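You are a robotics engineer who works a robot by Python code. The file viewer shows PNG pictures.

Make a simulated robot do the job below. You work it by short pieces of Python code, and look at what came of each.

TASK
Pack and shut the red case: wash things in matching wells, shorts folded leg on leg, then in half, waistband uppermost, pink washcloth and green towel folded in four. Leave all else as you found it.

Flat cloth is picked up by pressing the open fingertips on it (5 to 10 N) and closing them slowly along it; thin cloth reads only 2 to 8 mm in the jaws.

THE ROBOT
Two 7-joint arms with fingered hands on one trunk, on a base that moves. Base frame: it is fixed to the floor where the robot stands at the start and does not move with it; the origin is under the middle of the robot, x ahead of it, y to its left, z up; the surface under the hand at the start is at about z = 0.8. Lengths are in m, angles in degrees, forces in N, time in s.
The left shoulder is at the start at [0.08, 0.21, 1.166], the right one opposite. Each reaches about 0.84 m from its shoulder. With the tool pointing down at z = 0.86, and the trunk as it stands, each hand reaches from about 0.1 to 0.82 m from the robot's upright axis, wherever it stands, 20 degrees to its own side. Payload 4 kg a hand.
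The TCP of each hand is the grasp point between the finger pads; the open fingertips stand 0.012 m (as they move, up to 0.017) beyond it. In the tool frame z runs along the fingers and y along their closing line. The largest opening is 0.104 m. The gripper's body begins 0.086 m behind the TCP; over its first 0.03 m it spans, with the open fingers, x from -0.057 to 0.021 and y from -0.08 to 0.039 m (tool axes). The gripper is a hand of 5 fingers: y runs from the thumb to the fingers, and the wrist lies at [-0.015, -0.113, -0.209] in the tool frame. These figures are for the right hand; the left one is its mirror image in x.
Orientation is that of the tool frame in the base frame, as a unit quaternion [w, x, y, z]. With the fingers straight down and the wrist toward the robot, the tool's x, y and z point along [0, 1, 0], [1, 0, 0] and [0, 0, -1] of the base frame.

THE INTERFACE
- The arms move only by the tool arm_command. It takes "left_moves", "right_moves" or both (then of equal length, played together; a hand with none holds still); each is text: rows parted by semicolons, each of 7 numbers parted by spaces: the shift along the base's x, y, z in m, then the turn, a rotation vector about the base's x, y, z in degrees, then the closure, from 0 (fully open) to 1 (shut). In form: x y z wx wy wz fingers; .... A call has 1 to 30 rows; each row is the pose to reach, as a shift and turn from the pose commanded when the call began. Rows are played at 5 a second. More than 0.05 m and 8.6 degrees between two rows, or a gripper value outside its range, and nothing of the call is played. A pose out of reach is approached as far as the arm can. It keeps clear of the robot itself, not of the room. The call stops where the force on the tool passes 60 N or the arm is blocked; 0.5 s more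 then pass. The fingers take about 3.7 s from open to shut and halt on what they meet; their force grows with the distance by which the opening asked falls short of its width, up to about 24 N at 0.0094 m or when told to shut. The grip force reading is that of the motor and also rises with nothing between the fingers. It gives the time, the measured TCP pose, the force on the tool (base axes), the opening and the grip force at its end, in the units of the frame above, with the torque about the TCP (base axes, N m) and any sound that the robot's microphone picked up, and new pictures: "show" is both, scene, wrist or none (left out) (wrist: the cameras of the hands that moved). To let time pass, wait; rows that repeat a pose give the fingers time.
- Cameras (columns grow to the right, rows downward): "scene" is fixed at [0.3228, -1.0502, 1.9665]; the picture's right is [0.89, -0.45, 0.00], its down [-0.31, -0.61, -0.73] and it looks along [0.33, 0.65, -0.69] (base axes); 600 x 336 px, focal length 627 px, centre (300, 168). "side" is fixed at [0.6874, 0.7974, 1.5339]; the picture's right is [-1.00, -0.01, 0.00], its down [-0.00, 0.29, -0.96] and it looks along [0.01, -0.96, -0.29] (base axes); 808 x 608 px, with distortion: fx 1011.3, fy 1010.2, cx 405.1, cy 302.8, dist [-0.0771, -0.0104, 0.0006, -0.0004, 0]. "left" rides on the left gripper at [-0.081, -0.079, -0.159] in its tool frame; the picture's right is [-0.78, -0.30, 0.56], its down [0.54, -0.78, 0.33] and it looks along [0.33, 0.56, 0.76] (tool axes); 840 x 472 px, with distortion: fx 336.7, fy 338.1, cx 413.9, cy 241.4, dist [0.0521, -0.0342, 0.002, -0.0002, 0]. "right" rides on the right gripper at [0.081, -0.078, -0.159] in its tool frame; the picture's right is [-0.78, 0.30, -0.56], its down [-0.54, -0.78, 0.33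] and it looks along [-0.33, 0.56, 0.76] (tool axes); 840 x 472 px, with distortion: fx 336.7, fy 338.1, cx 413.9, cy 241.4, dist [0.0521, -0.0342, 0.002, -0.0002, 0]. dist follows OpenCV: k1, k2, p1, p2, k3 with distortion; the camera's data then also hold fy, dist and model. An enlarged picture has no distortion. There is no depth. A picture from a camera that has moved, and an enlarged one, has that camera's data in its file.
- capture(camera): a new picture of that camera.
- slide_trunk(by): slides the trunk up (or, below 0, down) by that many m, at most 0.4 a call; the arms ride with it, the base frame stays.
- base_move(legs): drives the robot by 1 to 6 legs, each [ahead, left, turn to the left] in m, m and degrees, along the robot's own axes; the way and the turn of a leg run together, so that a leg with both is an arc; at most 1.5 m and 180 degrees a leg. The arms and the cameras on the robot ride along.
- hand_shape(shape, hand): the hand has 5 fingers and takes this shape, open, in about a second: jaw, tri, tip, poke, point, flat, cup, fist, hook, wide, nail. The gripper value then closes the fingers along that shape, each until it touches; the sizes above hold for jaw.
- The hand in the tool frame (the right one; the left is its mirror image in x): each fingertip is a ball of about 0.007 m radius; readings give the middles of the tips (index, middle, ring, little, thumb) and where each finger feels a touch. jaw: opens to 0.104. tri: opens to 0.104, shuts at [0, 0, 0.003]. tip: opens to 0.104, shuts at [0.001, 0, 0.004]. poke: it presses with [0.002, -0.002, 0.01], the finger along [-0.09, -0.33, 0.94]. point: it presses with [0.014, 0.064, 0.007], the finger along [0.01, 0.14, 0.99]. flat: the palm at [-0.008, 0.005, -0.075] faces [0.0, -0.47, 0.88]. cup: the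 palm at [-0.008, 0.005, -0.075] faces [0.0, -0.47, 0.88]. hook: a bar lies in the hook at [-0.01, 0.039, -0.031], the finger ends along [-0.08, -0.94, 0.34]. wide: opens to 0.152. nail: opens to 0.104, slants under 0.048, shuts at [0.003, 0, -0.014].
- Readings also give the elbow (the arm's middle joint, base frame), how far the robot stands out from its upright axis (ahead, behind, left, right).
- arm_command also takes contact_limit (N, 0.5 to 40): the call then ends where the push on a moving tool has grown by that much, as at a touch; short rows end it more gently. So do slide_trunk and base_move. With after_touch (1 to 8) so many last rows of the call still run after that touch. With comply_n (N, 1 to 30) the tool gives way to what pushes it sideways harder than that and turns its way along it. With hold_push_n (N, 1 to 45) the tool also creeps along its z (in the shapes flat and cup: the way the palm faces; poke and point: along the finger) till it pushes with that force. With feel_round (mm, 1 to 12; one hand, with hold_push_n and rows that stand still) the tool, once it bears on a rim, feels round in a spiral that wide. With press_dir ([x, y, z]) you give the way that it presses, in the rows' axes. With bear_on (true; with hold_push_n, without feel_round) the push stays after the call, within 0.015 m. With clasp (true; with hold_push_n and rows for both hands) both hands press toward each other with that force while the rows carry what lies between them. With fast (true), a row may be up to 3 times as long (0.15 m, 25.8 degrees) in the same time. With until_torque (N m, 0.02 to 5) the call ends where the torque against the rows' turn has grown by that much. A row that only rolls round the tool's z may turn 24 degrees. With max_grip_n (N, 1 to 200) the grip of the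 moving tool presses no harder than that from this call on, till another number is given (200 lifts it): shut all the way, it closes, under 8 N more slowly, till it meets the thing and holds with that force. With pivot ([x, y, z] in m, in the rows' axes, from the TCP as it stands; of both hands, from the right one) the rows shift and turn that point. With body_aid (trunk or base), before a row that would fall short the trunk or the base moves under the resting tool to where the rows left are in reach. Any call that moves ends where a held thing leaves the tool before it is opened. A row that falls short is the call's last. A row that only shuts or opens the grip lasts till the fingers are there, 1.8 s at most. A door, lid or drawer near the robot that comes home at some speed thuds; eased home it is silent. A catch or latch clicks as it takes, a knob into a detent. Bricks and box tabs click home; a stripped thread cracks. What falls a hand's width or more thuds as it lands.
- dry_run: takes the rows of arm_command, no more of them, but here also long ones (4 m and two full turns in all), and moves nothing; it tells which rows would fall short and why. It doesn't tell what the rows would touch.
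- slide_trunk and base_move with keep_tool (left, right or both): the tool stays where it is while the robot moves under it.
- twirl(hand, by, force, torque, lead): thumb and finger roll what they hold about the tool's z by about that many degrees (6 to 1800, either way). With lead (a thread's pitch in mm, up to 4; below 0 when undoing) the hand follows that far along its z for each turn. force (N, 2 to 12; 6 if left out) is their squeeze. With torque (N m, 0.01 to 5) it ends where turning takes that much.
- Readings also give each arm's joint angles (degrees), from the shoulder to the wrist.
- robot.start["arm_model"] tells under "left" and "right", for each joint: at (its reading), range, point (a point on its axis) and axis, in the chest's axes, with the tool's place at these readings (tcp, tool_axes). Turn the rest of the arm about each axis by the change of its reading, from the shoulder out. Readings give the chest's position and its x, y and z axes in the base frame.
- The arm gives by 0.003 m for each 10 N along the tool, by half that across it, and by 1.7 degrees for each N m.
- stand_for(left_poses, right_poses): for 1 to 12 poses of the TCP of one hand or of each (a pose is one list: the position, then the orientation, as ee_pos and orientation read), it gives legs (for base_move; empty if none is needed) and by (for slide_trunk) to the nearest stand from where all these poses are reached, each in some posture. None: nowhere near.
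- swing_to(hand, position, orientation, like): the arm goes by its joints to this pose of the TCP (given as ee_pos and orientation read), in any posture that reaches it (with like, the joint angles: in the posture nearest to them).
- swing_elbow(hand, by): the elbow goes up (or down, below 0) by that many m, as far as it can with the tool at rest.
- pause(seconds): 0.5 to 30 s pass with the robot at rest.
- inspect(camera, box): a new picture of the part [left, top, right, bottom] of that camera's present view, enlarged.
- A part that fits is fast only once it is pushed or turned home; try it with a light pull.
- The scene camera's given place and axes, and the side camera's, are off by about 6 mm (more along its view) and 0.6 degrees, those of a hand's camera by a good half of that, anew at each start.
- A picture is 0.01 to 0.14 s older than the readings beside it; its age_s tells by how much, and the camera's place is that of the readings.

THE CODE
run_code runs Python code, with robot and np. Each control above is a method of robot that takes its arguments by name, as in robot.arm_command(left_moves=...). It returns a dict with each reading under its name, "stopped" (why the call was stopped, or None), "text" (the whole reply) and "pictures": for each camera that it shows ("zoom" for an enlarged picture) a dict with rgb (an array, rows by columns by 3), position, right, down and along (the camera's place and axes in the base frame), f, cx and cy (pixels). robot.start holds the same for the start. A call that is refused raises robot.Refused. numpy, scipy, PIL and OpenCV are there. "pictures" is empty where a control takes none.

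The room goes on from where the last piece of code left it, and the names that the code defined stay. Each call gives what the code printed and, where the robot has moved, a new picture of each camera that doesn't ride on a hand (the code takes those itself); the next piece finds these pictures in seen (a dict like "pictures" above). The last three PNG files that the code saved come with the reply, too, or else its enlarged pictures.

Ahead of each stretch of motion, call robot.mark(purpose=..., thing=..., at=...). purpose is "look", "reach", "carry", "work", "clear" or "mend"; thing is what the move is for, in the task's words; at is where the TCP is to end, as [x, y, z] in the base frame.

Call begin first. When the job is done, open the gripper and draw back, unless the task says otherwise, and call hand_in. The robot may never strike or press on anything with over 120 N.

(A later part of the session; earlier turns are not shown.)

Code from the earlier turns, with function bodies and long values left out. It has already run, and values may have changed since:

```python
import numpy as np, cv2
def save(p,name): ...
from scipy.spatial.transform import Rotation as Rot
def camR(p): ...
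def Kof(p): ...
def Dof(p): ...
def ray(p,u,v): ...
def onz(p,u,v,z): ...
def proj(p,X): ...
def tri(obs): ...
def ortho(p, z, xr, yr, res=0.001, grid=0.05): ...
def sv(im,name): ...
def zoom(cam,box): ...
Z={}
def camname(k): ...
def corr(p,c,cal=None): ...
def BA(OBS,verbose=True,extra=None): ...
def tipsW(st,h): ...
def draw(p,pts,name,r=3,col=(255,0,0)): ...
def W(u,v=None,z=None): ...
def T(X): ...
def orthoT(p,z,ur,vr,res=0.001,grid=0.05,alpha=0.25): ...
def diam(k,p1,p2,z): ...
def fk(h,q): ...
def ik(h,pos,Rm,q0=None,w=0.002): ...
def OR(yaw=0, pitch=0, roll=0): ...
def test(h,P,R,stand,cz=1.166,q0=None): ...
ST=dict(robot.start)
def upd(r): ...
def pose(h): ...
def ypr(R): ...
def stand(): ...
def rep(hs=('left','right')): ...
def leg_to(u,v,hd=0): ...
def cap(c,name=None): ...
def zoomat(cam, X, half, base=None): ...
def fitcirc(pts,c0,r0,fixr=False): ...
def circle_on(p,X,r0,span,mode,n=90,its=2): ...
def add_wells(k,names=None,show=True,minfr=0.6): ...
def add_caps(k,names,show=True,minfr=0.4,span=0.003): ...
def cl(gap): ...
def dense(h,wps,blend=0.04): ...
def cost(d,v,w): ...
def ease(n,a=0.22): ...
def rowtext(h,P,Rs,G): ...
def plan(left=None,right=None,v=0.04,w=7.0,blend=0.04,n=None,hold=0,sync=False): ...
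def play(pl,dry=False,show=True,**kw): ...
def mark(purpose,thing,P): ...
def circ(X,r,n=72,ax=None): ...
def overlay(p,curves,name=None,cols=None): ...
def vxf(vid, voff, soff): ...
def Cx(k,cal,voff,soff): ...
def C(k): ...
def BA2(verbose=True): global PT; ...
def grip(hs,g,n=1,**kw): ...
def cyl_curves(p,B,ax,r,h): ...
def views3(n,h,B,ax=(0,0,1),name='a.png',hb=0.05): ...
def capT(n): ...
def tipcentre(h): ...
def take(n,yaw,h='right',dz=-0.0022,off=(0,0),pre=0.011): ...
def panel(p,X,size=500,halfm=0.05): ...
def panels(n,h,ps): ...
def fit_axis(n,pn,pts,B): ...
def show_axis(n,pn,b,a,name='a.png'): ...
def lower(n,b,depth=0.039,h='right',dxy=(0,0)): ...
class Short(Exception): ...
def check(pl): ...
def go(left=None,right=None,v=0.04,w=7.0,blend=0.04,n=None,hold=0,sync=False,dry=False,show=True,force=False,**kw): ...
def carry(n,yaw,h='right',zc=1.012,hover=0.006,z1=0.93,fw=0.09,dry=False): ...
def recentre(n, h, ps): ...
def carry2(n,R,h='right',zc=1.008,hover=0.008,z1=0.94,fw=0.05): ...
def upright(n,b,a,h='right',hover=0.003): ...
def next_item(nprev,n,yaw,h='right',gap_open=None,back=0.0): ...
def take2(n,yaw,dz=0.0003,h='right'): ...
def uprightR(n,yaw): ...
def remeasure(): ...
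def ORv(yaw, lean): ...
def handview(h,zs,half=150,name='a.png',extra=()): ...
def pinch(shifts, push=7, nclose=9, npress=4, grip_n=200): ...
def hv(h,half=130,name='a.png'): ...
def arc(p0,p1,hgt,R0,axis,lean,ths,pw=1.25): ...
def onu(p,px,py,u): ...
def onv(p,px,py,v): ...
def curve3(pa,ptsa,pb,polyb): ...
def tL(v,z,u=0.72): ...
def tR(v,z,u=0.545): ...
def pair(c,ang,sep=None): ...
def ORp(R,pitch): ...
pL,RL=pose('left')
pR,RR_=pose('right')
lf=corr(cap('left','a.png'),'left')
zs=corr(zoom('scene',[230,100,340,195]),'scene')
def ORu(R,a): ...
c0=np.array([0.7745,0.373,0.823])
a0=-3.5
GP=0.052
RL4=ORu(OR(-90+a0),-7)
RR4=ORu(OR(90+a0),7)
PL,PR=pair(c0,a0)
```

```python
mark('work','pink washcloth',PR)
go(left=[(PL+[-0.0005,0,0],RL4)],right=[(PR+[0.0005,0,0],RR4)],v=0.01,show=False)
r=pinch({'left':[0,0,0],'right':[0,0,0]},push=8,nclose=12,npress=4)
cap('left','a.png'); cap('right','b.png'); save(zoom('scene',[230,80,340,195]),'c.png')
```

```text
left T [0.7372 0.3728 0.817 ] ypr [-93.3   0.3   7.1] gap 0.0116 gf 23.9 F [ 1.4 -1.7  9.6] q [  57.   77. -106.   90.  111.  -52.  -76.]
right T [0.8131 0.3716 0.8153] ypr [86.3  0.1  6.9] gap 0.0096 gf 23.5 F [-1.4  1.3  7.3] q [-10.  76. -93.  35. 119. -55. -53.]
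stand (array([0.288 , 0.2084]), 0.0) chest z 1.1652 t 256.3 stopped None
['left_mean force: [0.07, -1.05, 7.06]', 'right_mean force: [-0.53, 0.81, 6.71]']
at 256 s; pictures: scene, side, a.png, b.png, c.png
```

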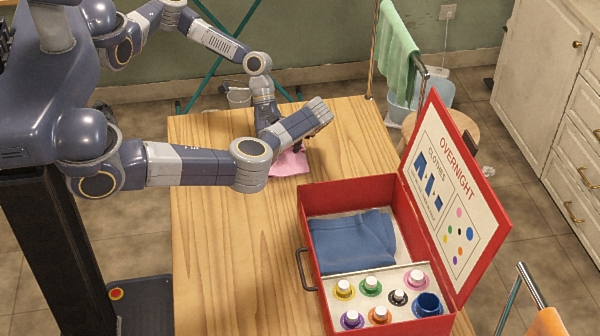

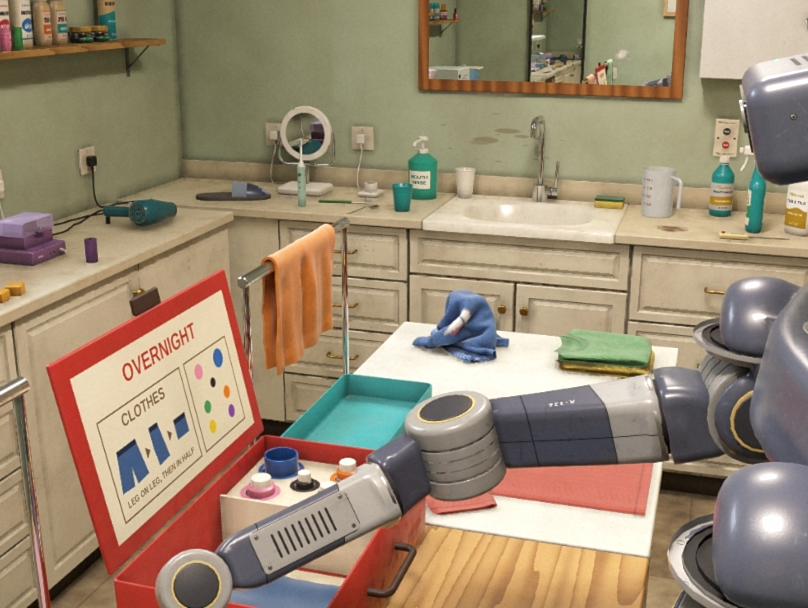

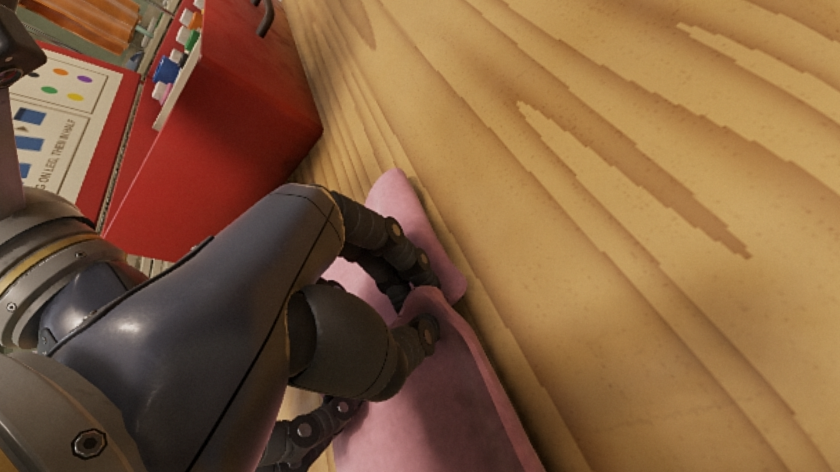

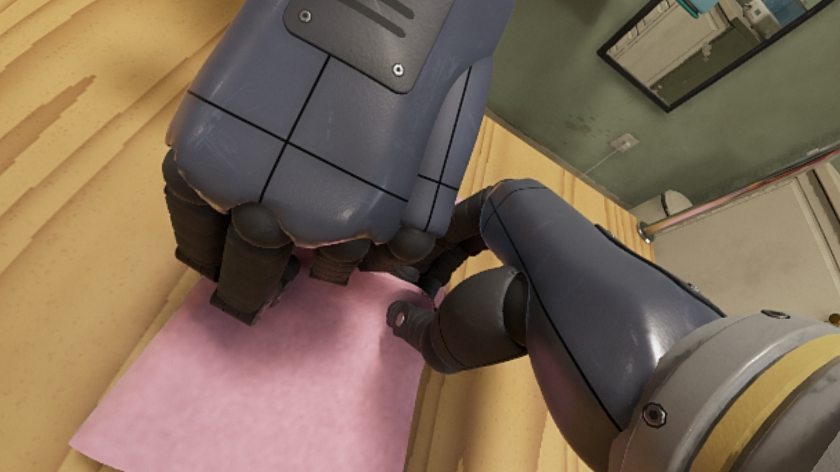

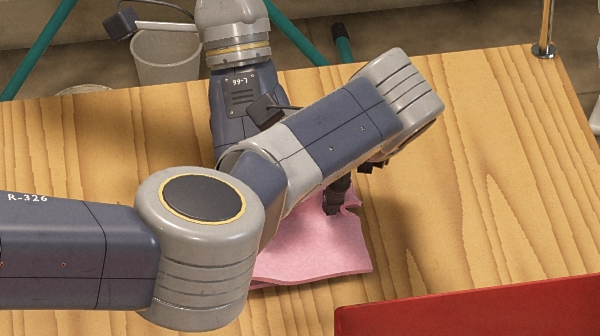

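```python
pL,RL=pose('left'); pR,RR_=pose('right'); SEP=np.linalg.norm((pR-pL)[:2])-0.0005; c0=(pL+pR)/2; a0=np.degrees(np.arctan2(pR[1]-pL[1],pR[0]-pL[0])); print(SEP,a0)
RL5=ORu(OR(-90),-7); RR5=ORu(OR(89),7)
W_=[(c0+[0,0,0.125],a0,RL,RR_),([0.875,0.215,0.985],0,RL5,RR5)]
mark('carry','pink washcloth',[0.913,-0.02,0.855])
go(left=[(pair(c,a)[0],rl) for c,a,rl,rr in W_],right=[(pair(c,a)[1],rr) for c,a,rl,rr in W_],sync=True,v=0.024,blend=0.04)
rf=corr(cap('right','a.png'),'right'); lf=corr(cap('left','b.png'),'left'); zs=corr(zoom('scene',[280,100,390,200]),'scene'); save(zs,'c.png')
```

```text
0.07547065222834408 -0.8855181907332005
left err mm [-1.1  2.1 -4.7]
right err mm [-0.4 -1.  -5.9]
left T [0.8362 0.2171 0.9803] ypr [-90.6  -0.6   6.5] gap 0.0068 gf 23.9 F [0.5 0.1 0.4] q [ 24.  96. -93.  70. 120. -60. -53.]
right T [0.9124 0.214  0.9791] ypr [89.3 -0.7  7.2] gap 0.0068 gf 24.4 F [-1.1  1.5 -0.9] q [ -3.  92. -85.  14. 122. -87. -70.]
stand (array([0.288 , 0.2084]), 0.0) chest z 1.1657 t 260.5 stopped None
at 261 s; pictures: scene, side, a.png, b.png, c.png
```

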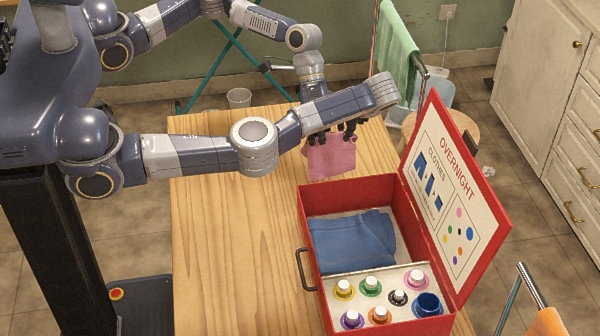

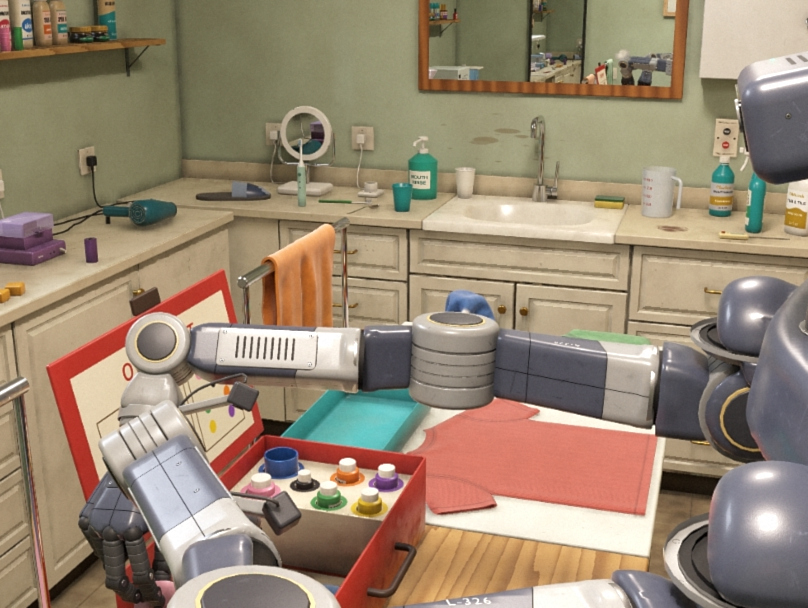

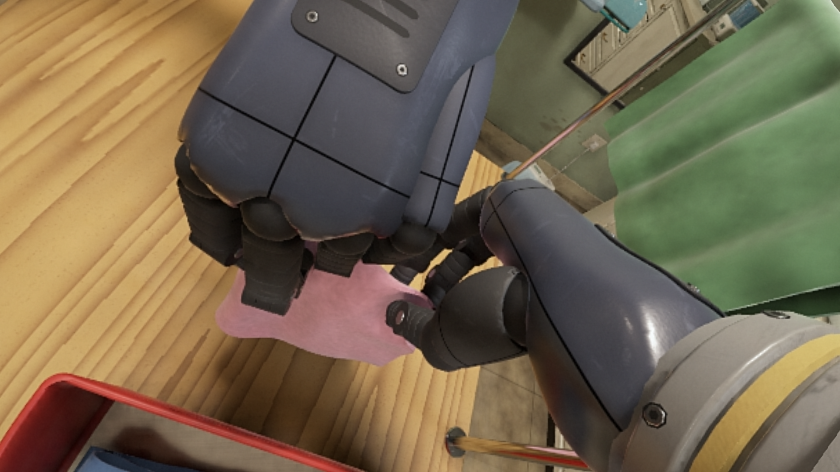

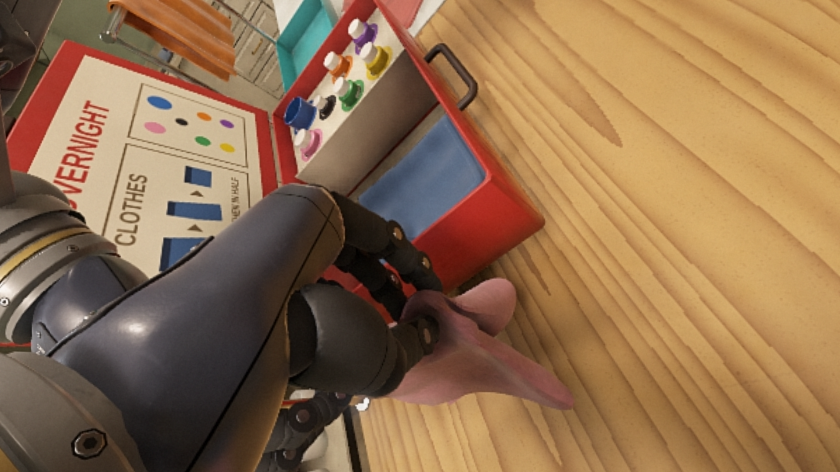

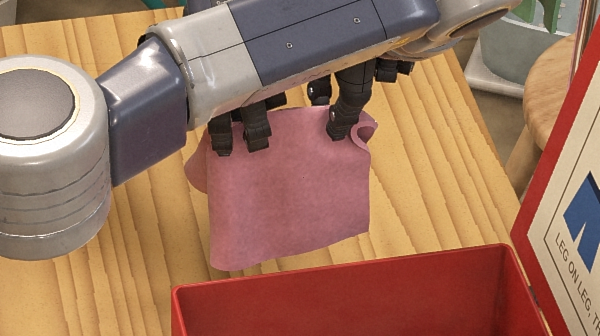

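```python
def lean(R,a): return Rot.from_euler('x',a,degrees=True).as_matrix()@R
W_=[([0.872,0.125,0.975],0),([0.872,0.065,0.94],4),([0.872,0.018,0.895],8),([0.872,-0.012,0.858],10)]
go(left=[(pair(c,0)[0],lean(RL5,a)) for c,a in W_],right=[(pair(c,0)[1],lean(RR5,a)) for c,a in W_],sync=True,v=0.018,blend=0.03)
rf=corr(cap('right','a.png'),'right'); lf=corr(cap('left','b.png'),'left'); zs=corr(zoom('scene',[285,160,435,290]),'scene'); save(zs,'c.png')
```

```text
Traceback (most recent call last):
  File "code95", line 4, in <module>
    go(left=[(pair(c,0)[0],lean(RL5,a)) for c,a in W_],right=[(pair(c,0)[1],lean(RR5,a)) for c,a in W_],sync=True,v=0.018,blend=0.03)
    ~~^^^^^^^^^^^^^^^^^^^^^^^^^^^^^^^^^^^^^^^^^^^^^^^^^^^^^^^^^^^^^^^^^^^^^^^^^^^^^^^^^^^^^^^^^^^^^^^^^^^^^^^^^^^^^^^^^^^^^^^^^^^^^^^
  File "code34", line 10, in go
    if not ok and not force: raise Short(t)
                             ^^^^^^^^^^^^^^
Short: right hand would fall short: row 16, 17, 18, 19 (row 16: joint 4 at its end (1 is at the shoulder); short by 0.007 m and 0.0 degrees; the last pose is in reach with the trunk moved by -0.1 m; with body_aid the robot looks for a place from which the rows are in reach)
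at 262 s; pictures: scene, side
```

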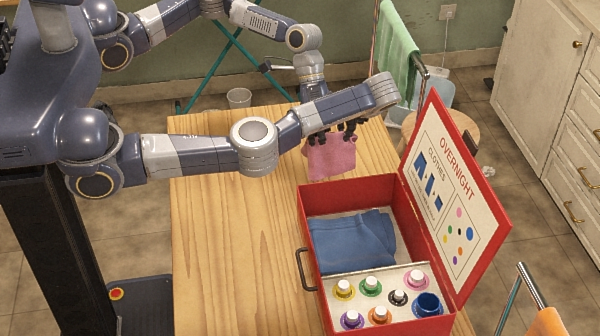

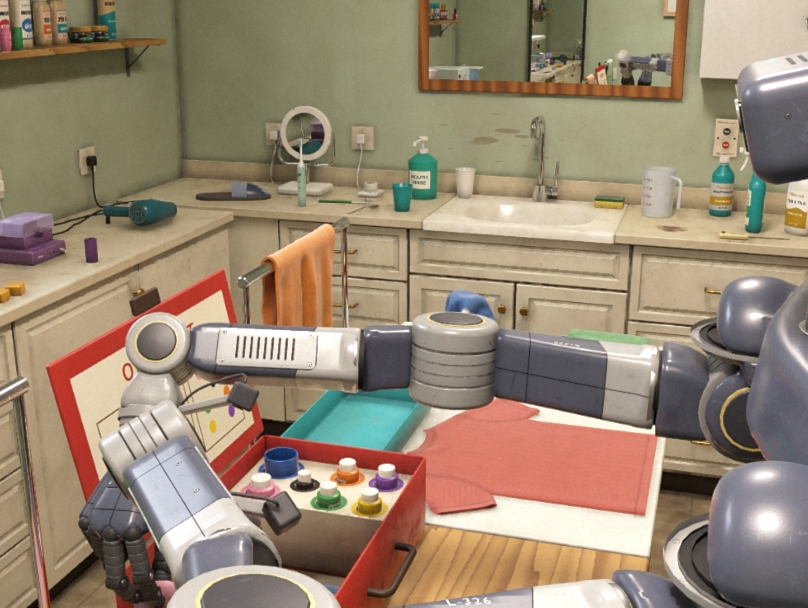

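```python
W_=[([0.865,0.125,0.975],0),([0.863,0.065,0.94],2),([0.862,0.018,0.895],4),([0.862,-0.012,0.858],5)]
go(left=[(pair(c,0)[0],lean(RL5,a)) for c,a in W_],right=[(pair(c,0)[1],lean(RR5,a)) for c,a in W_],sync=True,v=0.018,blend=0.03)
rf=corr(cap('right','a.png'),'right'); lf=corr(cap('left','b.png'),'left'); zs=corr(zoom('scene',[285,160,435,290]),'scene'); save(zs,'c.png')
```

```text
left err mm [0.7 0.5 0.3]
right err mm [-0.2  0.4 -0.1]
left T [ 0.8249 -0.0115  0.8583] ypr [-89.8  -5.    7.2] gap 0.0064 gf 24.8 F [0.5 0.  0.8] q [ -20.   84. -101.   35.  113.  -50.  -46.]
right T [ 0.8995 -0.0116  0.8579] ypr [89.   5.1  6.9] gap 0.0064 gf 23.5 F [-2.4 -1.2 -0.5] q [ 19.  79. -84.  10. 123. -93. -98.]
stand (array([0.288 , 0.2084]), 0.0) chest z 1.1643 t 266.9 stopped None
at 267 s; pictures: scene, side, a.png, b.png, c.png
```

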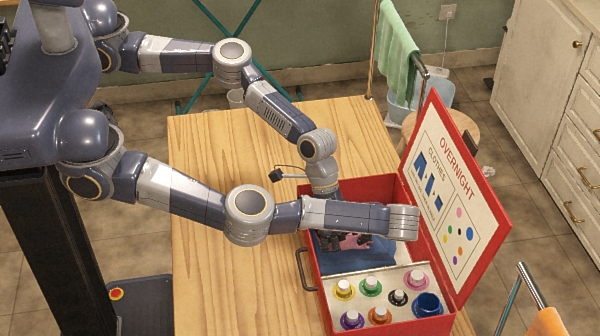

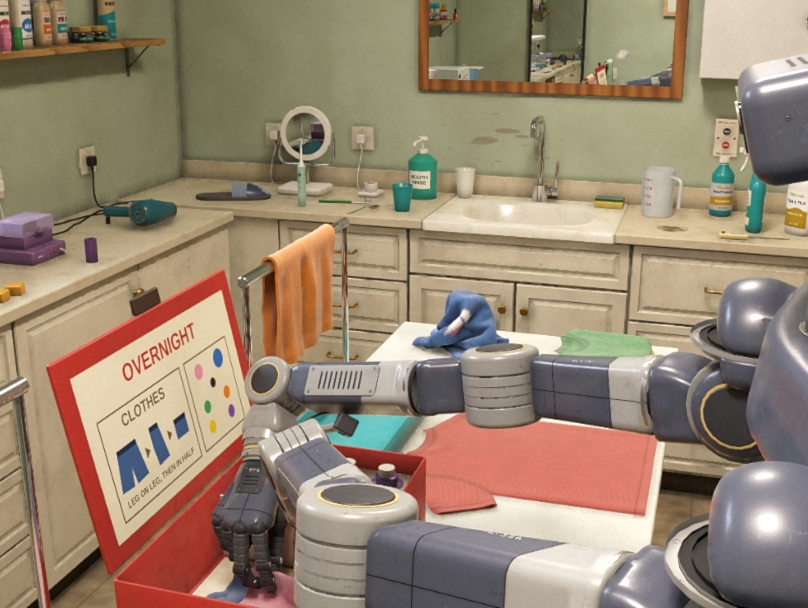

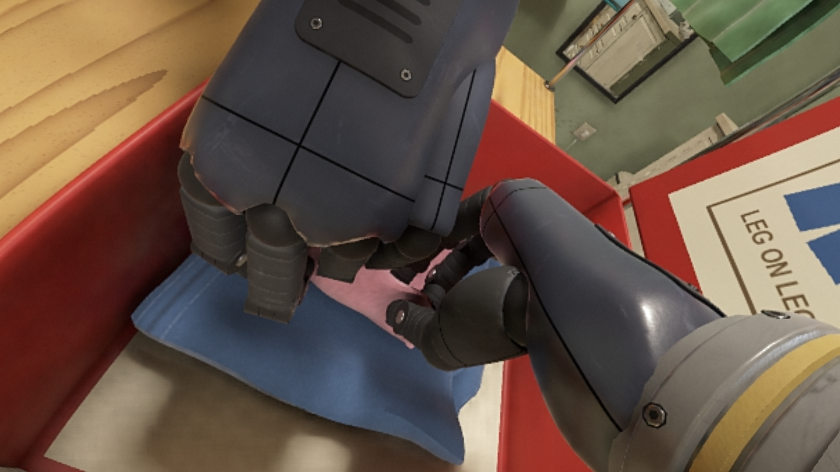

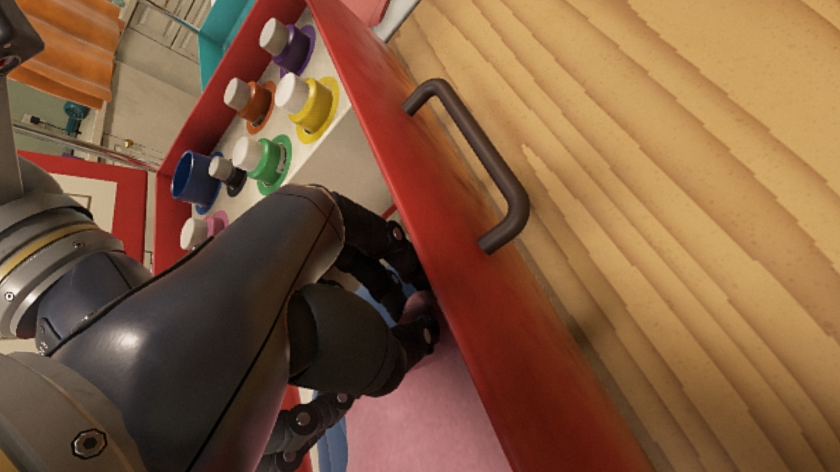

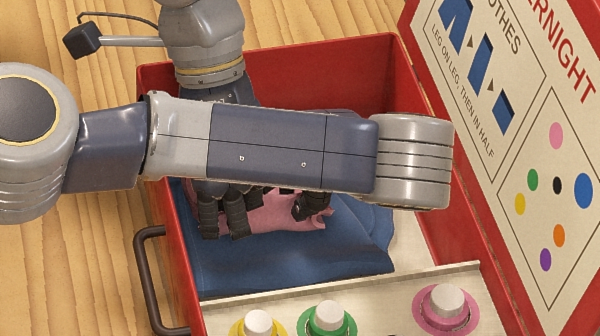

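```python
c=[0.860,-0.017,0.849]
go(left=[(pair(c,0)[0],lean(RL5,5))],right=[(pair(c,0)[1],lean(RR5,5))],v=0.008,show=False)
mark('clear','pink washcloth',[0.89,-0.02,0.98])
grip(['left','right'],cl(0.04))
pL,RL=pose('left'); pR,RR_=pose('right')
go(left=[(pL+[0,-0.003,0.11],RL),([0.80,0.22,1.02],OR(-55)),([0.86,0.43,1.08],OR(-15,15))],right=[(pR+[0,-0.003,0.11],RR_),([0.87,0.02,1.02],OR(60)),([0.86,0.24,1.08],OR(18,15))],sync=True,v=0.038)
rf=corr(cap('right','a.png'),'right'); lf=corr(cap('left','b.png'),'left'); zs=corr(zoom('scene',[295,190,415,285]),'scene'); save(zs,'c.png')
```

```text
left gap 0.0412 gf 0.1 t 269.0 []
right gap 0.0408 gf 0.0 t 269.0 []
left err mm [-0.4 -0.4  0.6]
right err mm [-0.4  0.2  0.1]
left T [0.8596 0.4296 1.0806] ypr [-15.2  14.9  -0.2] gap 0.0408 gf 0.1 F [ 0.5  0.8 -0.5] q [ 46.  67. -45. 100.  52. -85.  14.]
right T [0.8596 0.2402 1.0801] ypr [18.1 15.   0.1] gap 0.0408 gf 0.0 F [-1.5  1.   0.8] q [ 20. 108. -90.  91.  63. -62.  66.]
stand (array([0.288 , 0.2084]), 0.0) chest z 1.1663 t 275.1 stopped None
at 275 s; pictures: scene, side, a.png, b.png, c.png
```

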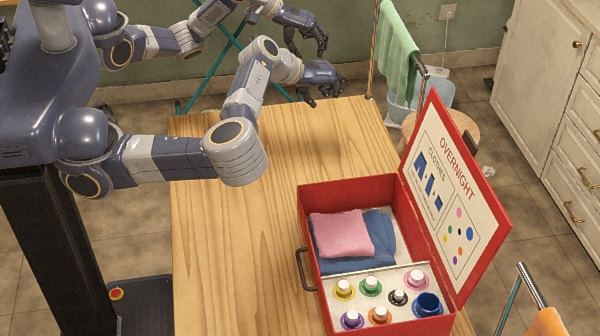

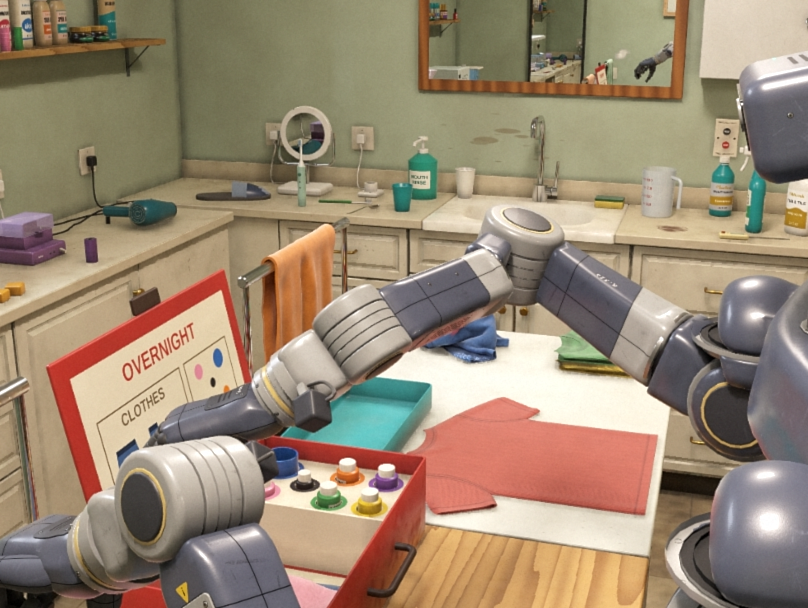

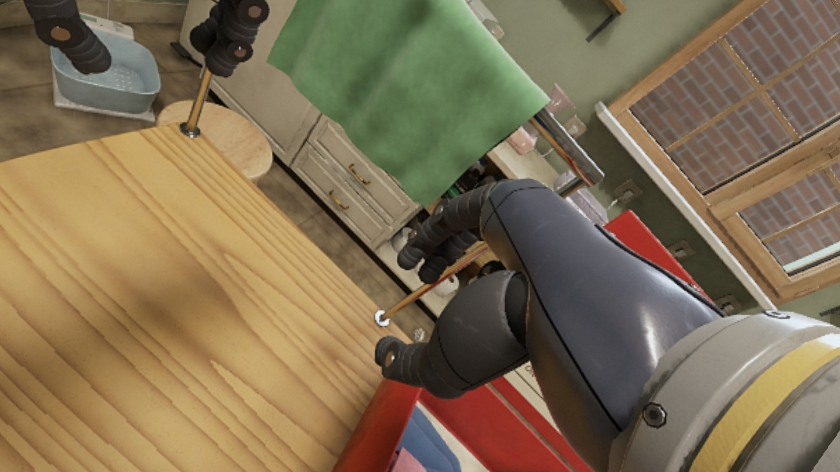

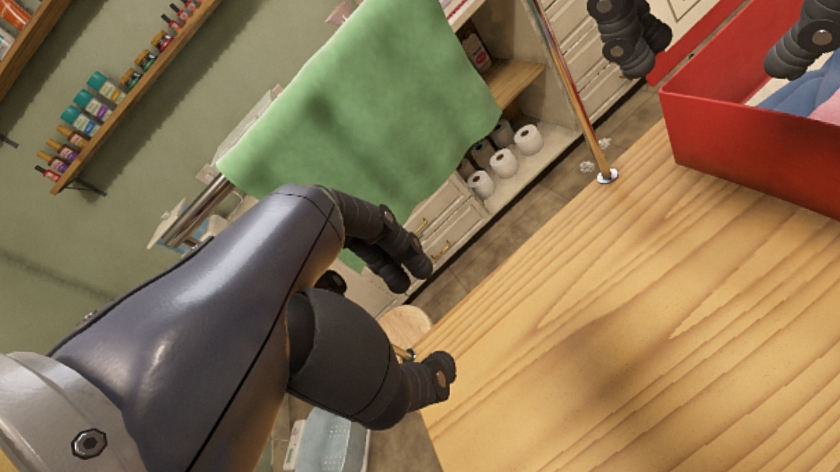

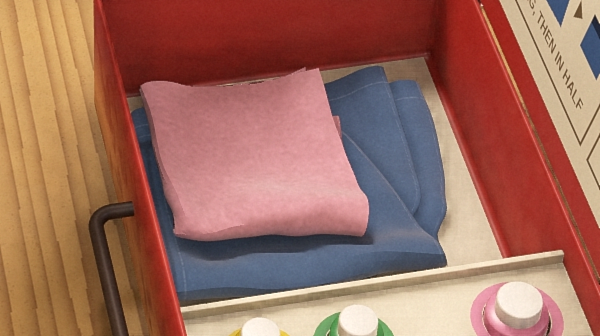

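```python
zs=corr(zoom('scene',[350,0,470,110]),'scene'); save(zs,'a.png')
zr=corr(zoom('right',[380,0,660,230]),'right'); save(zr,'b.png')
zl=corr(zoom('left',[140,0,540,280]),'left'); save(zl,'c.png')
```

```text
at 275 s; pictures: a.png, b.png, c.png
```

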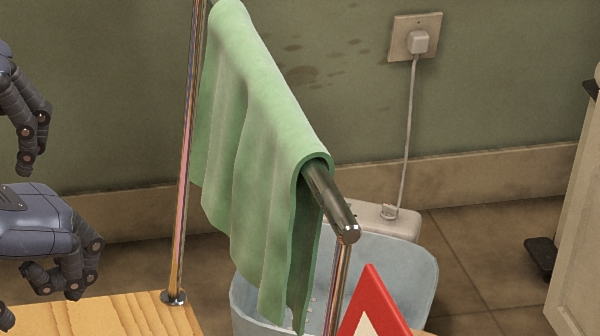

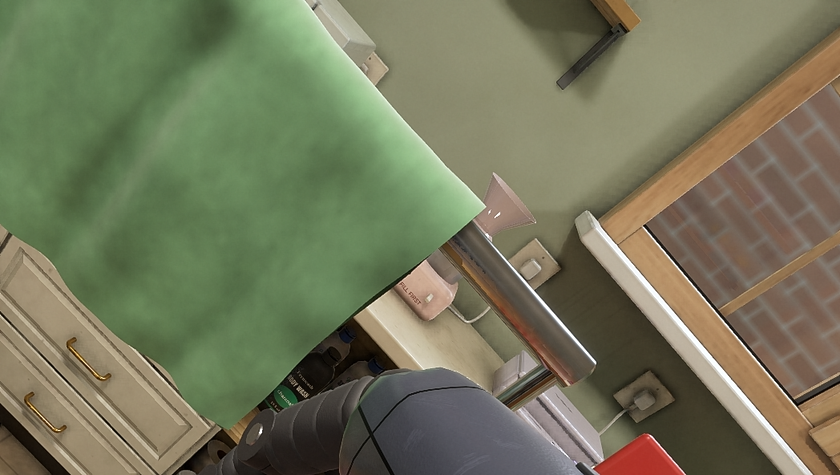

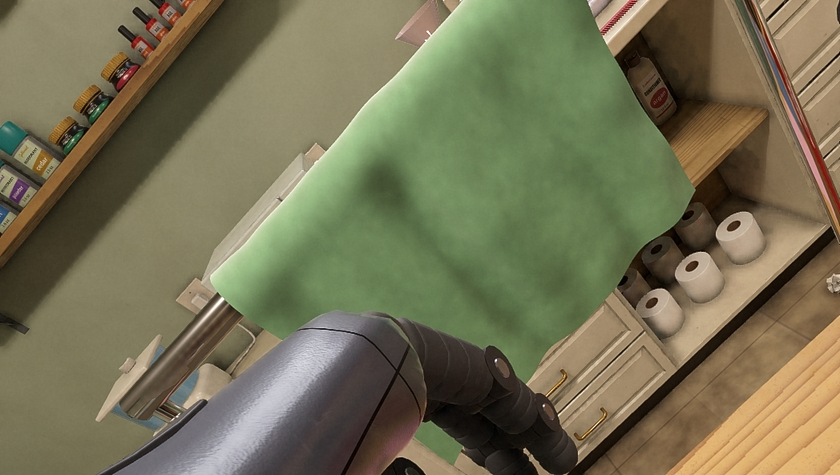

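```python
zs2=corr(zoom('scene',[385,40,435,90]),'scene'); save(zs2,'a.png')
for n,o in [('rail right end',[(zs,350,233),(zr,578,377)]),('towel top right',[(zs,316,153),(zr,486,208)]),('front bottom right',[(zr,226,428),(zl,695,188),(zs,279,323)]),('front bottom left',[(zs,190,180),(rf,268,62)]),('post r',[(rf,381,319),(lf,607,177)]),('post l',[(rf,190,130),(zs,173,298)])]:
    X,e=tri(o); print(n,T(X),e)
print('left top',onu(zl,211,277,1.074),'rail left end',onu(zl,137,410,1.074),'towel left edge front',onu(zl,243,317,1.06),onu(zl,282,338,1.06))
print('rail edges',onu(zr,470,222,1.074),onu(zr,441,249,1.074),onu(zr,596,362,1.074),onu(zr,563,390,1.074),onu(zl,217,294,1.074),onu(zl,243,317,1.074))
print('top line',[np.round(onu(zl,*q,1.074),4).tolist() for q in[(260,222),(330,147),(370,100),(420,45),(463,0)]],[np.round(onu(zr,*q,1.074),4).tolist() for q in[(305,0),(380,92),(440,160)]])
for q in [(291,185),(334,168),(301,170),(327,170)]: print(q,onv(zs,*q,0.262))
save(zoom('right',[250,0,480,220]),'b.png')
```

```text
rail right end [1.0761 0.1712 1.1597] [0.0009, 0.0009]
towel top right [1.0759 0.2573 1.1752] [0.0008, 0.0008]
front bottom right [1.0662 0.2626 1.0095] [0.0014, 0.0015, 0.0012]
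front bottom left [1.0568 0.5011 0.9946] [0.0008, 0.0008]
post r [1.0744 0.1815 0.8033] [0.0001, 0.0001]
post l [1.0754 0.5796 0.8012] [0.0012, 0.0012]
left top [1.074  0.4968 1.1762] rail left end [1.074  0.5866 1.1598] towel left edge front [1.06   0.5003 1.1543] [1.06   0.4977 1.1325]
rail edges [1.074  0.2579 1.1678] [1.074  0.2576 1.1518] [1.074  0.1724 1.1688] [1.074  0.1701 1.1508] [1.074  0.5028 1.1688] [1.074  0.5054 1.1518]
top line [[1.074, 0.4569, 1.1762], [1.074, 0.4035, 1.1751], [1.074, 0.3725, 1.1758], [1.074, 0.3361, 1.1755], [1.074, 0.3064, 1.1746]] [[1.074, 0.3742, 1.1762], [1.074, 0.3253, 1.1747], [1.074, 0.2866, 1.1749]]
(291, 185) [1.0614 0.262  1.1443]
(334, 168) [1.094  0.262  1.1558]
(301, 170) [1.0678 0.262  1.1571]
(327, 170) [1.0887 0.262  1.1546]
at 275 s; pictures: a.png, b.png
```

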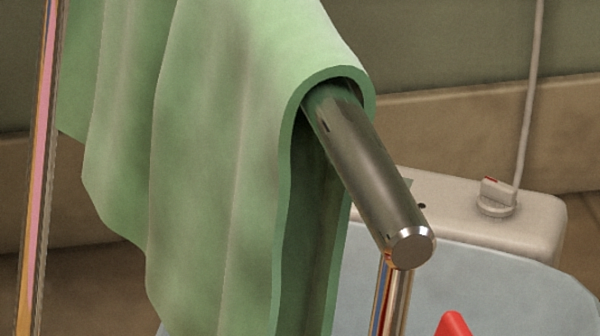

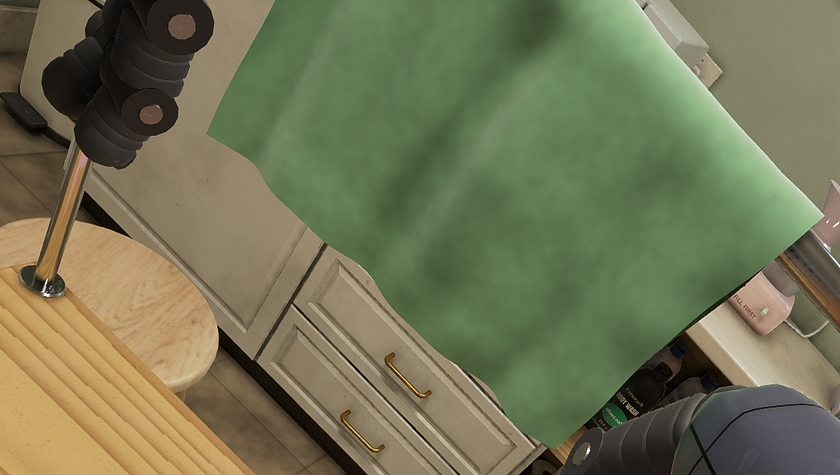

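```python
zs2=corr(zoom('scene',[385,85,435,120]),'scene'); save(zs2,'a.png')
sc=corr(cap('scene'),'scene'); zs3=corr(zoom('scene',[0,150,180,336]),'scene'); save(zs3,'b.png')
```

```text
at 275 s; pictures: a.png, b.png
```

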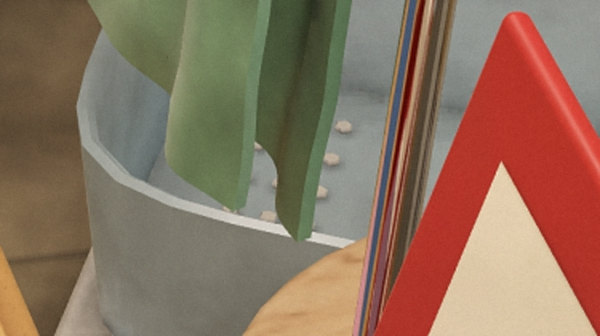

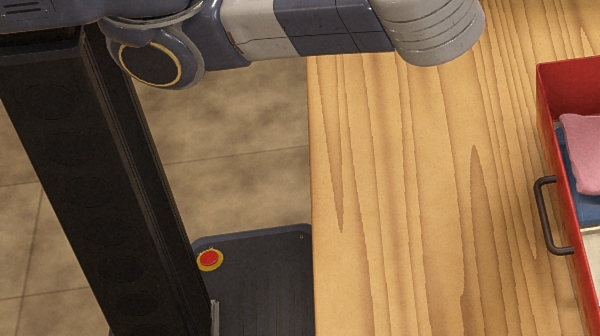

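```python
print('front',onv(zs2,240,209,0.2626),'back',onv(zs2,304,240,0.2626),onv(zs2,304,240,0.256))
X,e=tri([(C('L4'),557,98),(zs2,304,240)]); print(T(X),e); X,e=tri([(C('L4'),549,103),(zs2,240,209)]); print(T(X),e)
for vv in (0.208-0.06,0.208+0.06): print(onv(zs3,212,300,vv),onv(zs3,150,140,vv),onv(zs3,85,50,vv))
sv(np.asarray(Z['L4']['rgb'])[0:160,440:620].repeat(4,0).repeat(4,1).astype(np.uint8),'a.png')
for st,cz in [((0.288,0.208),1.25),((0.34,0.25),1.25),((0.34,0.25),1.166)]:
    print(st,cz)
    for pt in (0,10,20):
        test('right',[1.0755,0.29,1.18],ORp(OR(12),pt),st,cz,[0,100,-80,40,60,-80,40]); test('left',[1.0755,0.468,1.18],ORp(OR(-12),pt),st,cz,[20,100,-80,40,60,-80,40])
```

```text
front [1.069  0.2626 1.0069] back [1.0877 0.2626 0.9941] [1.085  0.256  0.9996]
[1.0884 0.2643 0.9926] [0.0001, 0.0001]
[1.0699 0.2649 1.0038] [0.001, 0.001]
[0.2669 0.148  0.4701] [0.2623 0.148  0.8445] [0.2264 0.148  1.0161]
[0.2285 0.268  0.3007] [0.2233 0.268  0.7174] [0.1834 0.268  0.9085]
(0.288, 0.208) 1.25
right [1.076 0.29  1.18 ] q [-21. 100. -79.   4.  71. -55.  15.] err 0.032 9.7 elbow [0.65 0.09 1.3 ] wrist [0.91 0.23 1.36]
left [1.076 0.468 1.18 ] q [  9. 101. -40.   4.  53. -65. -19.] err 0.011 3.7 elbow [0.66 0.48 1.29] wrist [0.94 0.5  1.38]
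right [1.076 0.29  1.18 ] q [-22.  99. -77.   4.  63. -51.  17.] err 0.017 4.8 elbow [0.65 0.09 1.29] wrist [0.9  0.24 1.35]
left [1.076 0.468 1.18 ] q [ 16.  96. -52.  18.  64. -61. -15.] err 0.000 0.0 elbow [0.65 0.52 1.27] wrist [0.93 0.51 1.37]
right [1.076 0.29  1.18 ] q [-23.  98. -70.   4.  49. -46.  21.] err 0.001 0.3 elbow [0.65 0.1  1.28] wrist [0.9  0.25 1.34]
left [1.076 0.468 1.18 ] q [ 25.  88. -54.  39.  60. -53.  -6.] err 0.000 0.0 elbow [0.63 0.56 1.23] wrist [0.9  0.51 1.34]
(0.34, 0.25) 1.25
right [1.076 0.29  1.18 ] q [-19. 102. -66.   4.  60. -67.  11.] err 0.003 1.0 elbow [0.7  0.12 1.31] wrist [0.96 0.25 1.39]
left [1.076 0.468 1.18 ] q [ 17.  96. -56.  30.  64. -75.  -3.] err 0.000 0.0 elbow [0.7  0.57 1.27] wrist [0.97 0.51 1.39]
right [1.076 0.29  1.18 ] q [ -9.  94. -60.  30.  45. -66.  25.] err 0.000 0.0 elbow [0.72 0.07 1.26] wrist [0.93 0.25 1.37]
left [1.076 0.468 1.18 ] q [ 26.  90. -57.  48.  60. -67.   5.] err 0.000 0.0 elbow [0.68 0.61 1.24] wrist [0.93 0.51 1.37]
right [1.076 0.29  1.18 ] q [ -3.  89. -63.  46.  36. -63.  35.] err 0.000 0.0 elbow [0.72 0.04 1.24] wrist [0.9  0.25 1.34]
left [1.076 0.468 1.18 ] q [ 32.  85. -59.  61.  54. -59.  11.] err 0.000 0.0 elbow [0.66 0.63 1.21] wrist [0.9  0.51 1.34]
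(0.34, 0.25) 1.166
right [1.076 0.29  1.18 ] q [-19. 110. -71.   4.  65. -70.  11.] err 0.013 4.5 elbow [0.69 0.12 1.26] wrist [0.94 0.24 1.37]
left [1.076 0.468 1.18 ] q [  8. 109. -52.   8.  63. -78. -12.] err 0.000 0.0 elbow [0.7  0.52 1.25] wrist [0.97 0.51 1.39]
right [1.076 0.29  1.18 ] q [-17. 106. -57.  13.  47. -68.  15.] err 0.000 0.0 elbow [0.7  0.11 1.24] wrist [0.93 0.25 1.37]
left [1.076 0.468 1.18 ] q [ 20.  99. -49.  37.  59. -75.  -0.] err 0.000 0.0 elbow [0.69 0.58 1.2 ] wrist [0.93 0.51 1.37]
right [1.076 0.29  1.18 ] q [ -8.  98. -55.  37.  36. -68.  26.] err 0.000 0.0 elbow [0.72 0.06 1.2 ] wrist [0.9  0.25 1.34]
left [1.076 0.468 1.18 ] q [ 27.  93. -51.  54.  56. -67.   6.] err 0.000 0.0 elbow [0.68 0.61 1.17] wrist [0.9  0.51 1.34]
at 275 s; pictures: a.png
```

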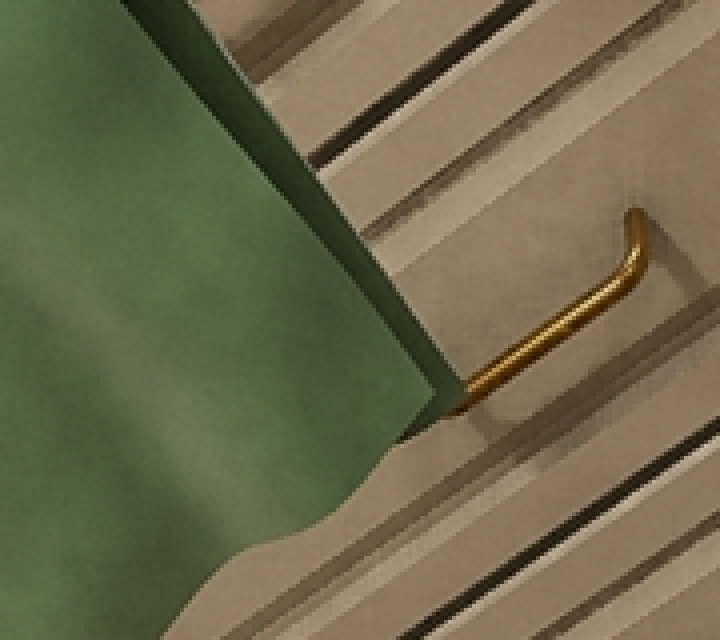

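```python
AX=np.array([1.0755,0,1.160])
RLt=ORp(OR(-9,0,-3),14); RRt=ORp(OR(9,0,3),6)
def ontop(v,R,up): return AX+[0,v,0]-R[:,2]*(0.004+up)
vL,vR=0.466,0.291
mark('reach','green towel',ontop(vR,RRt,0.003))
r=upd(robot.base_move(legs=[leg_to(0.39,0.212)])); rep()
GT=0.052
go(left=[([0.99,vL,1.21],ORp(RLt,6),cl(GT)),(ontop(vL,RLt,0.05),RLt),(ontop(vL,RLt,0.024),None)],right=[([0.99,vR-0.01,1.21],ORp(RRt,10),cl(GT)),(ontop(vR,RRt,0.05),RRt),(ontop(vR,RRt,0.024),None)],sync=True,v=0.028,blend=0.03)
def railview(h,name):
    p,R=pose(h); pz=corr(zoomat(h,W(p),150),h)
    cs=[W(np.array([AX+[0,v,0]+0.0155*np.array([np.sin(a),0,np.cos(a)]) for a in np.linspace(-1.57,1.57,20)])) for v in(0.258,0.499,p[1])]+[W(np.array([AX+[0,0.171,0],AX+[0,0.25,0]])),W(np.array([AX+[0,0.505,0],AX+[0,0.587,0]]))]
    overlay(pz,cs,name)
railview('left','a.png'); railview('right','b.png'); save(zoom('scene',[350,0,450,80]),'c.png')
```

```text
left T [0.9613 0.4324 1.0807] ypr [-15.3  14.9  -0.1] gap 0.0408 gf 0.1 F [ 1.1 -1.5  0. ] q [ 46.  67. -45. 100.  52. -85.  14.]
right T [0.9611 0.2433 1.0801] ypr [18.1 15.   0.1] gap 0.0408 gf 0.0 F [-0.5  1.1 -0.4] q [ 20. 108. -90.  91.  63. -62.  66.]
stand (array([0.3852, 0.2131]), 0.10000000000000142) chest z 1.1663 t 277.0 stopped None
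left err mm [ 0.3  0.3 -0.4]
right err mm [0.7 0.4 0.3]
left T [1.0693 0.4678 1.1868] ypr [-9.4 14.  -0.8] gap 0.0512 gf 0.1 F [0.5 0.2 0.3] q [ 32.  90. -39.  63.  54. -83.   7.]
right T [1.0735 0.2899 1.1881] ypr [9.1 5.9 2. ] gap 0.0508 gf 0.1 F [-1.5  0.7  0.7] q [-13. 110. -75.  27.  65. -76.  32.]
stand (array([0.3852, 0.2132]), 0.10000000000000142) chest z 1.1666 t 279.5 stopped None
at 279 s; pictures: scene, side, a.png, b.png, c.png
```

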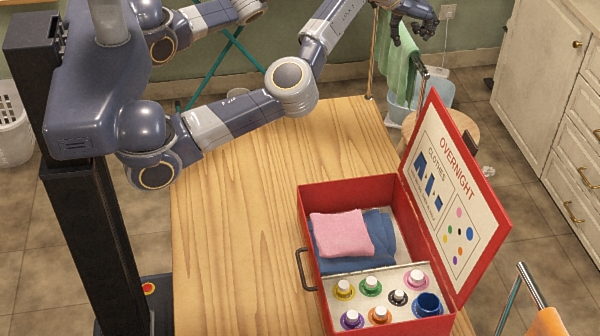

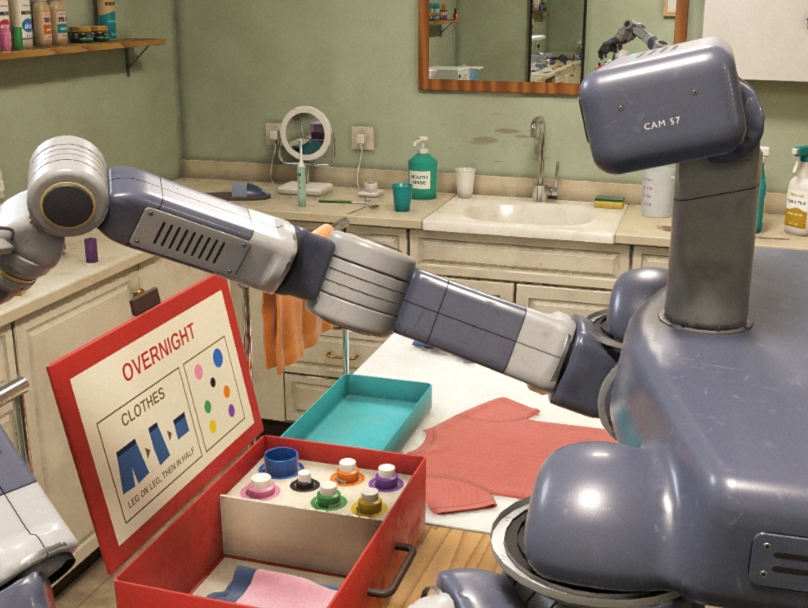

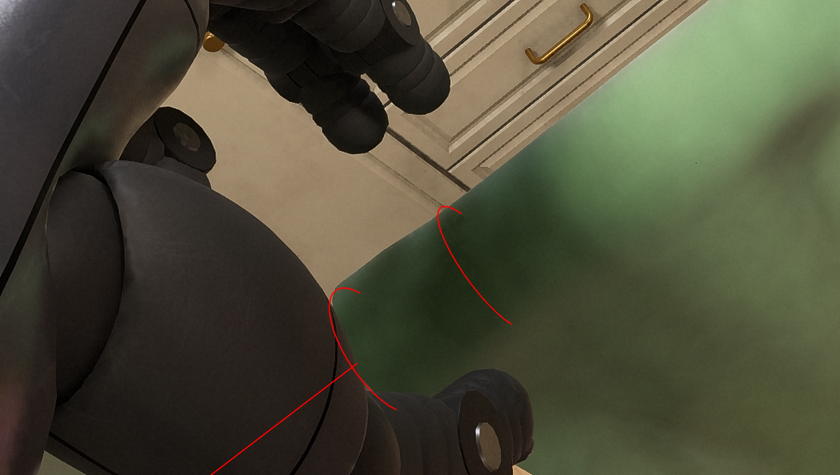

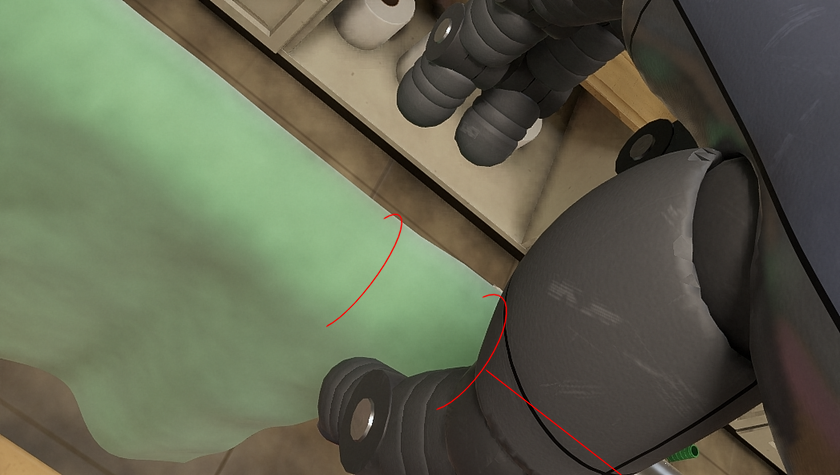

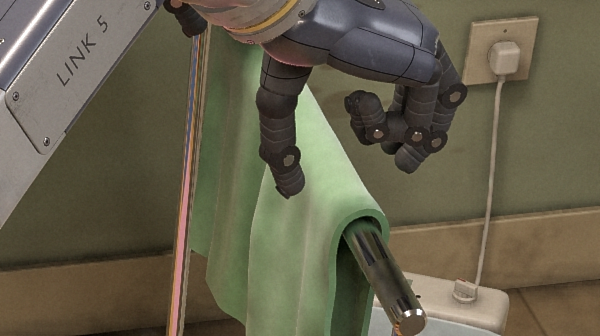

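```python
import inspect as _i
rep()
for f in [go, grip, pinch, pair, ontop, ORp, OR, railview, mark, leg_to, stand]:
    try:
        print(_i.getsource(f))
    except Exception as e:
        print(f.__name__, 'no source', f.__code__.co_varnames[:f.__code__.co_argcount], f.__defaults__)
print(RLt, RRt)
print(ontop(vL,RLt,0.003), ontop(vR,RRt,0.003))
```

```text
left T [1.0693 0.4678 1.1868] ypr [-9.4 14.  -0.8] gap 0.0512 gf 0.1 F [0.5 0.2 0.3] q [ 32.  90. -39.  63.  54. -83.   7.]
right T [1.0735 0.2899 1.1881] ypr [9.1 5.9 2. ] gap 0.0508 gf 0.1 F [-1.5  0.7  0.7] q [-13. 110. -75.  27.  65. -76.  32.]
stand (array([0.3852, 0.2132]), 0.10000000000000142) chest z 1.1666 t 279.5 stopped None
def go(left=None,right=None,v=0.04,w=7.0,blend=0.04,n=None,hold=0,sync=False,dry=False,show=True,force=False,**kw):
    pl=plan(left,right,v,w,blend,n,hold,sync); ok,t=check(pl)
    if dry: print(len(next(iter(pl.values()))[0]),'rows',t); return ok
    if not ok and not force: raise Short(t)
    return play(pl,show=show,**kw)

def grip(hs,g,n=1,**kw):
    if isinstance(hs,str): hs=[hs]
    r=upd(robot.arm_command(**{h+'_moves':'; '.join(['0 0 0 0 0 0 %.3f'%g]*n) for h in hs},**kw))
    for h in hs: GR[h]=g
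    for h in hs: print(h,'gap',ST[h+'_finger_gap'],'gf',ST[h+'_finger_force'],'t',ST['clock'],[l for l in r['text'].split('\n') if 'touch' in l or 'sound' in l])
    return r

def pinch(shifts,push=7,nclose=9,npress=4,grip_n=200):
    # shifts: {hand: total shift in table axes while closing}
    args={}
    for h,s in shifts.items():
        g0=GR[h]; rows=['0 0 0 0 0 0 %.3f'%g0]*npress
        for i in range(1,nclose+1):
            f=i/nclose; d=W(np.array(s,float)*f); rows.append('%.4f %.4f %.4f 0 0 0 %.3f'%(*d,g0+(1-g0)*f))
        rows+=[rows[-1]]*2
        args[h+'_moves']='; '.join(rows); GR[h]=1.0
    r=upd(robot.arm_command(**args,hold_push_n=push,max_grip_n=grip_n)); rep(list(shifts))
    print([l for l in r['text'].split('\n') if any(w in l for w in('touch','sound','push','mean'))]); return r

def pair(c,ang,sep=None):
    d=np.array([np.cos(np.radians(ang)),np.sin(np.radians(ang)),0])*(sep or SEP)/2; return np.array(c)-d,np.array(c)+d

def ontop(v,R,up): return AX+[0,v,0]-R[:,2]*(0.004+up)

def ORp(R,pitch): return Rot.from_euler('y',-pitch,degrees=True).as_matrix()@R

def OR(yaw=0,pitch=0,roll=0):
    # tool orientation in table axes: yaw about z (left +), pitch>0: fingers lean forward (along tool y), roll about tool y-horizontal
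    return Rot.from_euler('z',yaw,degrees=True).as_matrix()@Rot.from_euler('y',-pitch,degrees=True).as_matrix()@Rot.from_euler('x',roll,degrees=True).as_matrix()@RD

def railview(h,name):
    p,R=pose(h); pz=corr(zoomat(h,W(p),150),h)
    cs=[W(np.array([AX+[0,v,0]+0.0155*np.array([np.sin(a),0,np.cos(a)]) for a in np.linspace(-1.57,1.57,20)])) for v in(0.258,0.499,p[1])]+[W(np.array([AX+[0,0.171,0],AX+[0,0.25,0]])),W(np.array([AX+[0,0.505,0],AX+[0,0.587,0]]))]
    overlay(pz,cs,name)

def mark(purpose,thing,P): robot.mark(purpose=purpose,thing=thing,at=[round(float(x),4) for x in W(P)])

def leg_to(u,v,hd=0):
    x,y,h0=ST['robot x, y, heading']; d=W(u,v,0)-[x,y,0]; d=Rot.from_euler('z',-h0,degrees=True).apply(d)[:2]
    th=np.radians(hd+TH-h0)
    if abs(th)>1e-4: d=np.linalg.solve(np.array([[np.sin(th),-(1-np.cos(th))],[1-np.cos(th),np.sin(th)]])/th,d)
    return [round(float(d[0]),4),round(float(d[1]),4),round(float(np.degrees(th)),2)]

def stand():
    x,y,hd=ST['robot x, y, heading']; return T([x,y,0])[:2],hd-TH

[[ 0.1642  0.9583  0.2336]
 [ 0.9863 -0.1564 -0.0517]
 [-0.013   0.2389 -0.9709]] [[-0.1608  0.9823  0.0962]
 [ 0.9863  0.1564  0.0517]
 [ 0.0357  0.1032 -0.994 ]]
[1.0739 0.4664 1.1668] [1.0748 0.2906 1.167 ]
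at 279 s; pictures: none, as the robot has not moved
```

```python
cap('scene','a.png'); cap('side','b.png'); cap('right','c.png')
```

```text
at 279 s; pictures: a.png, b.png, c.png
```

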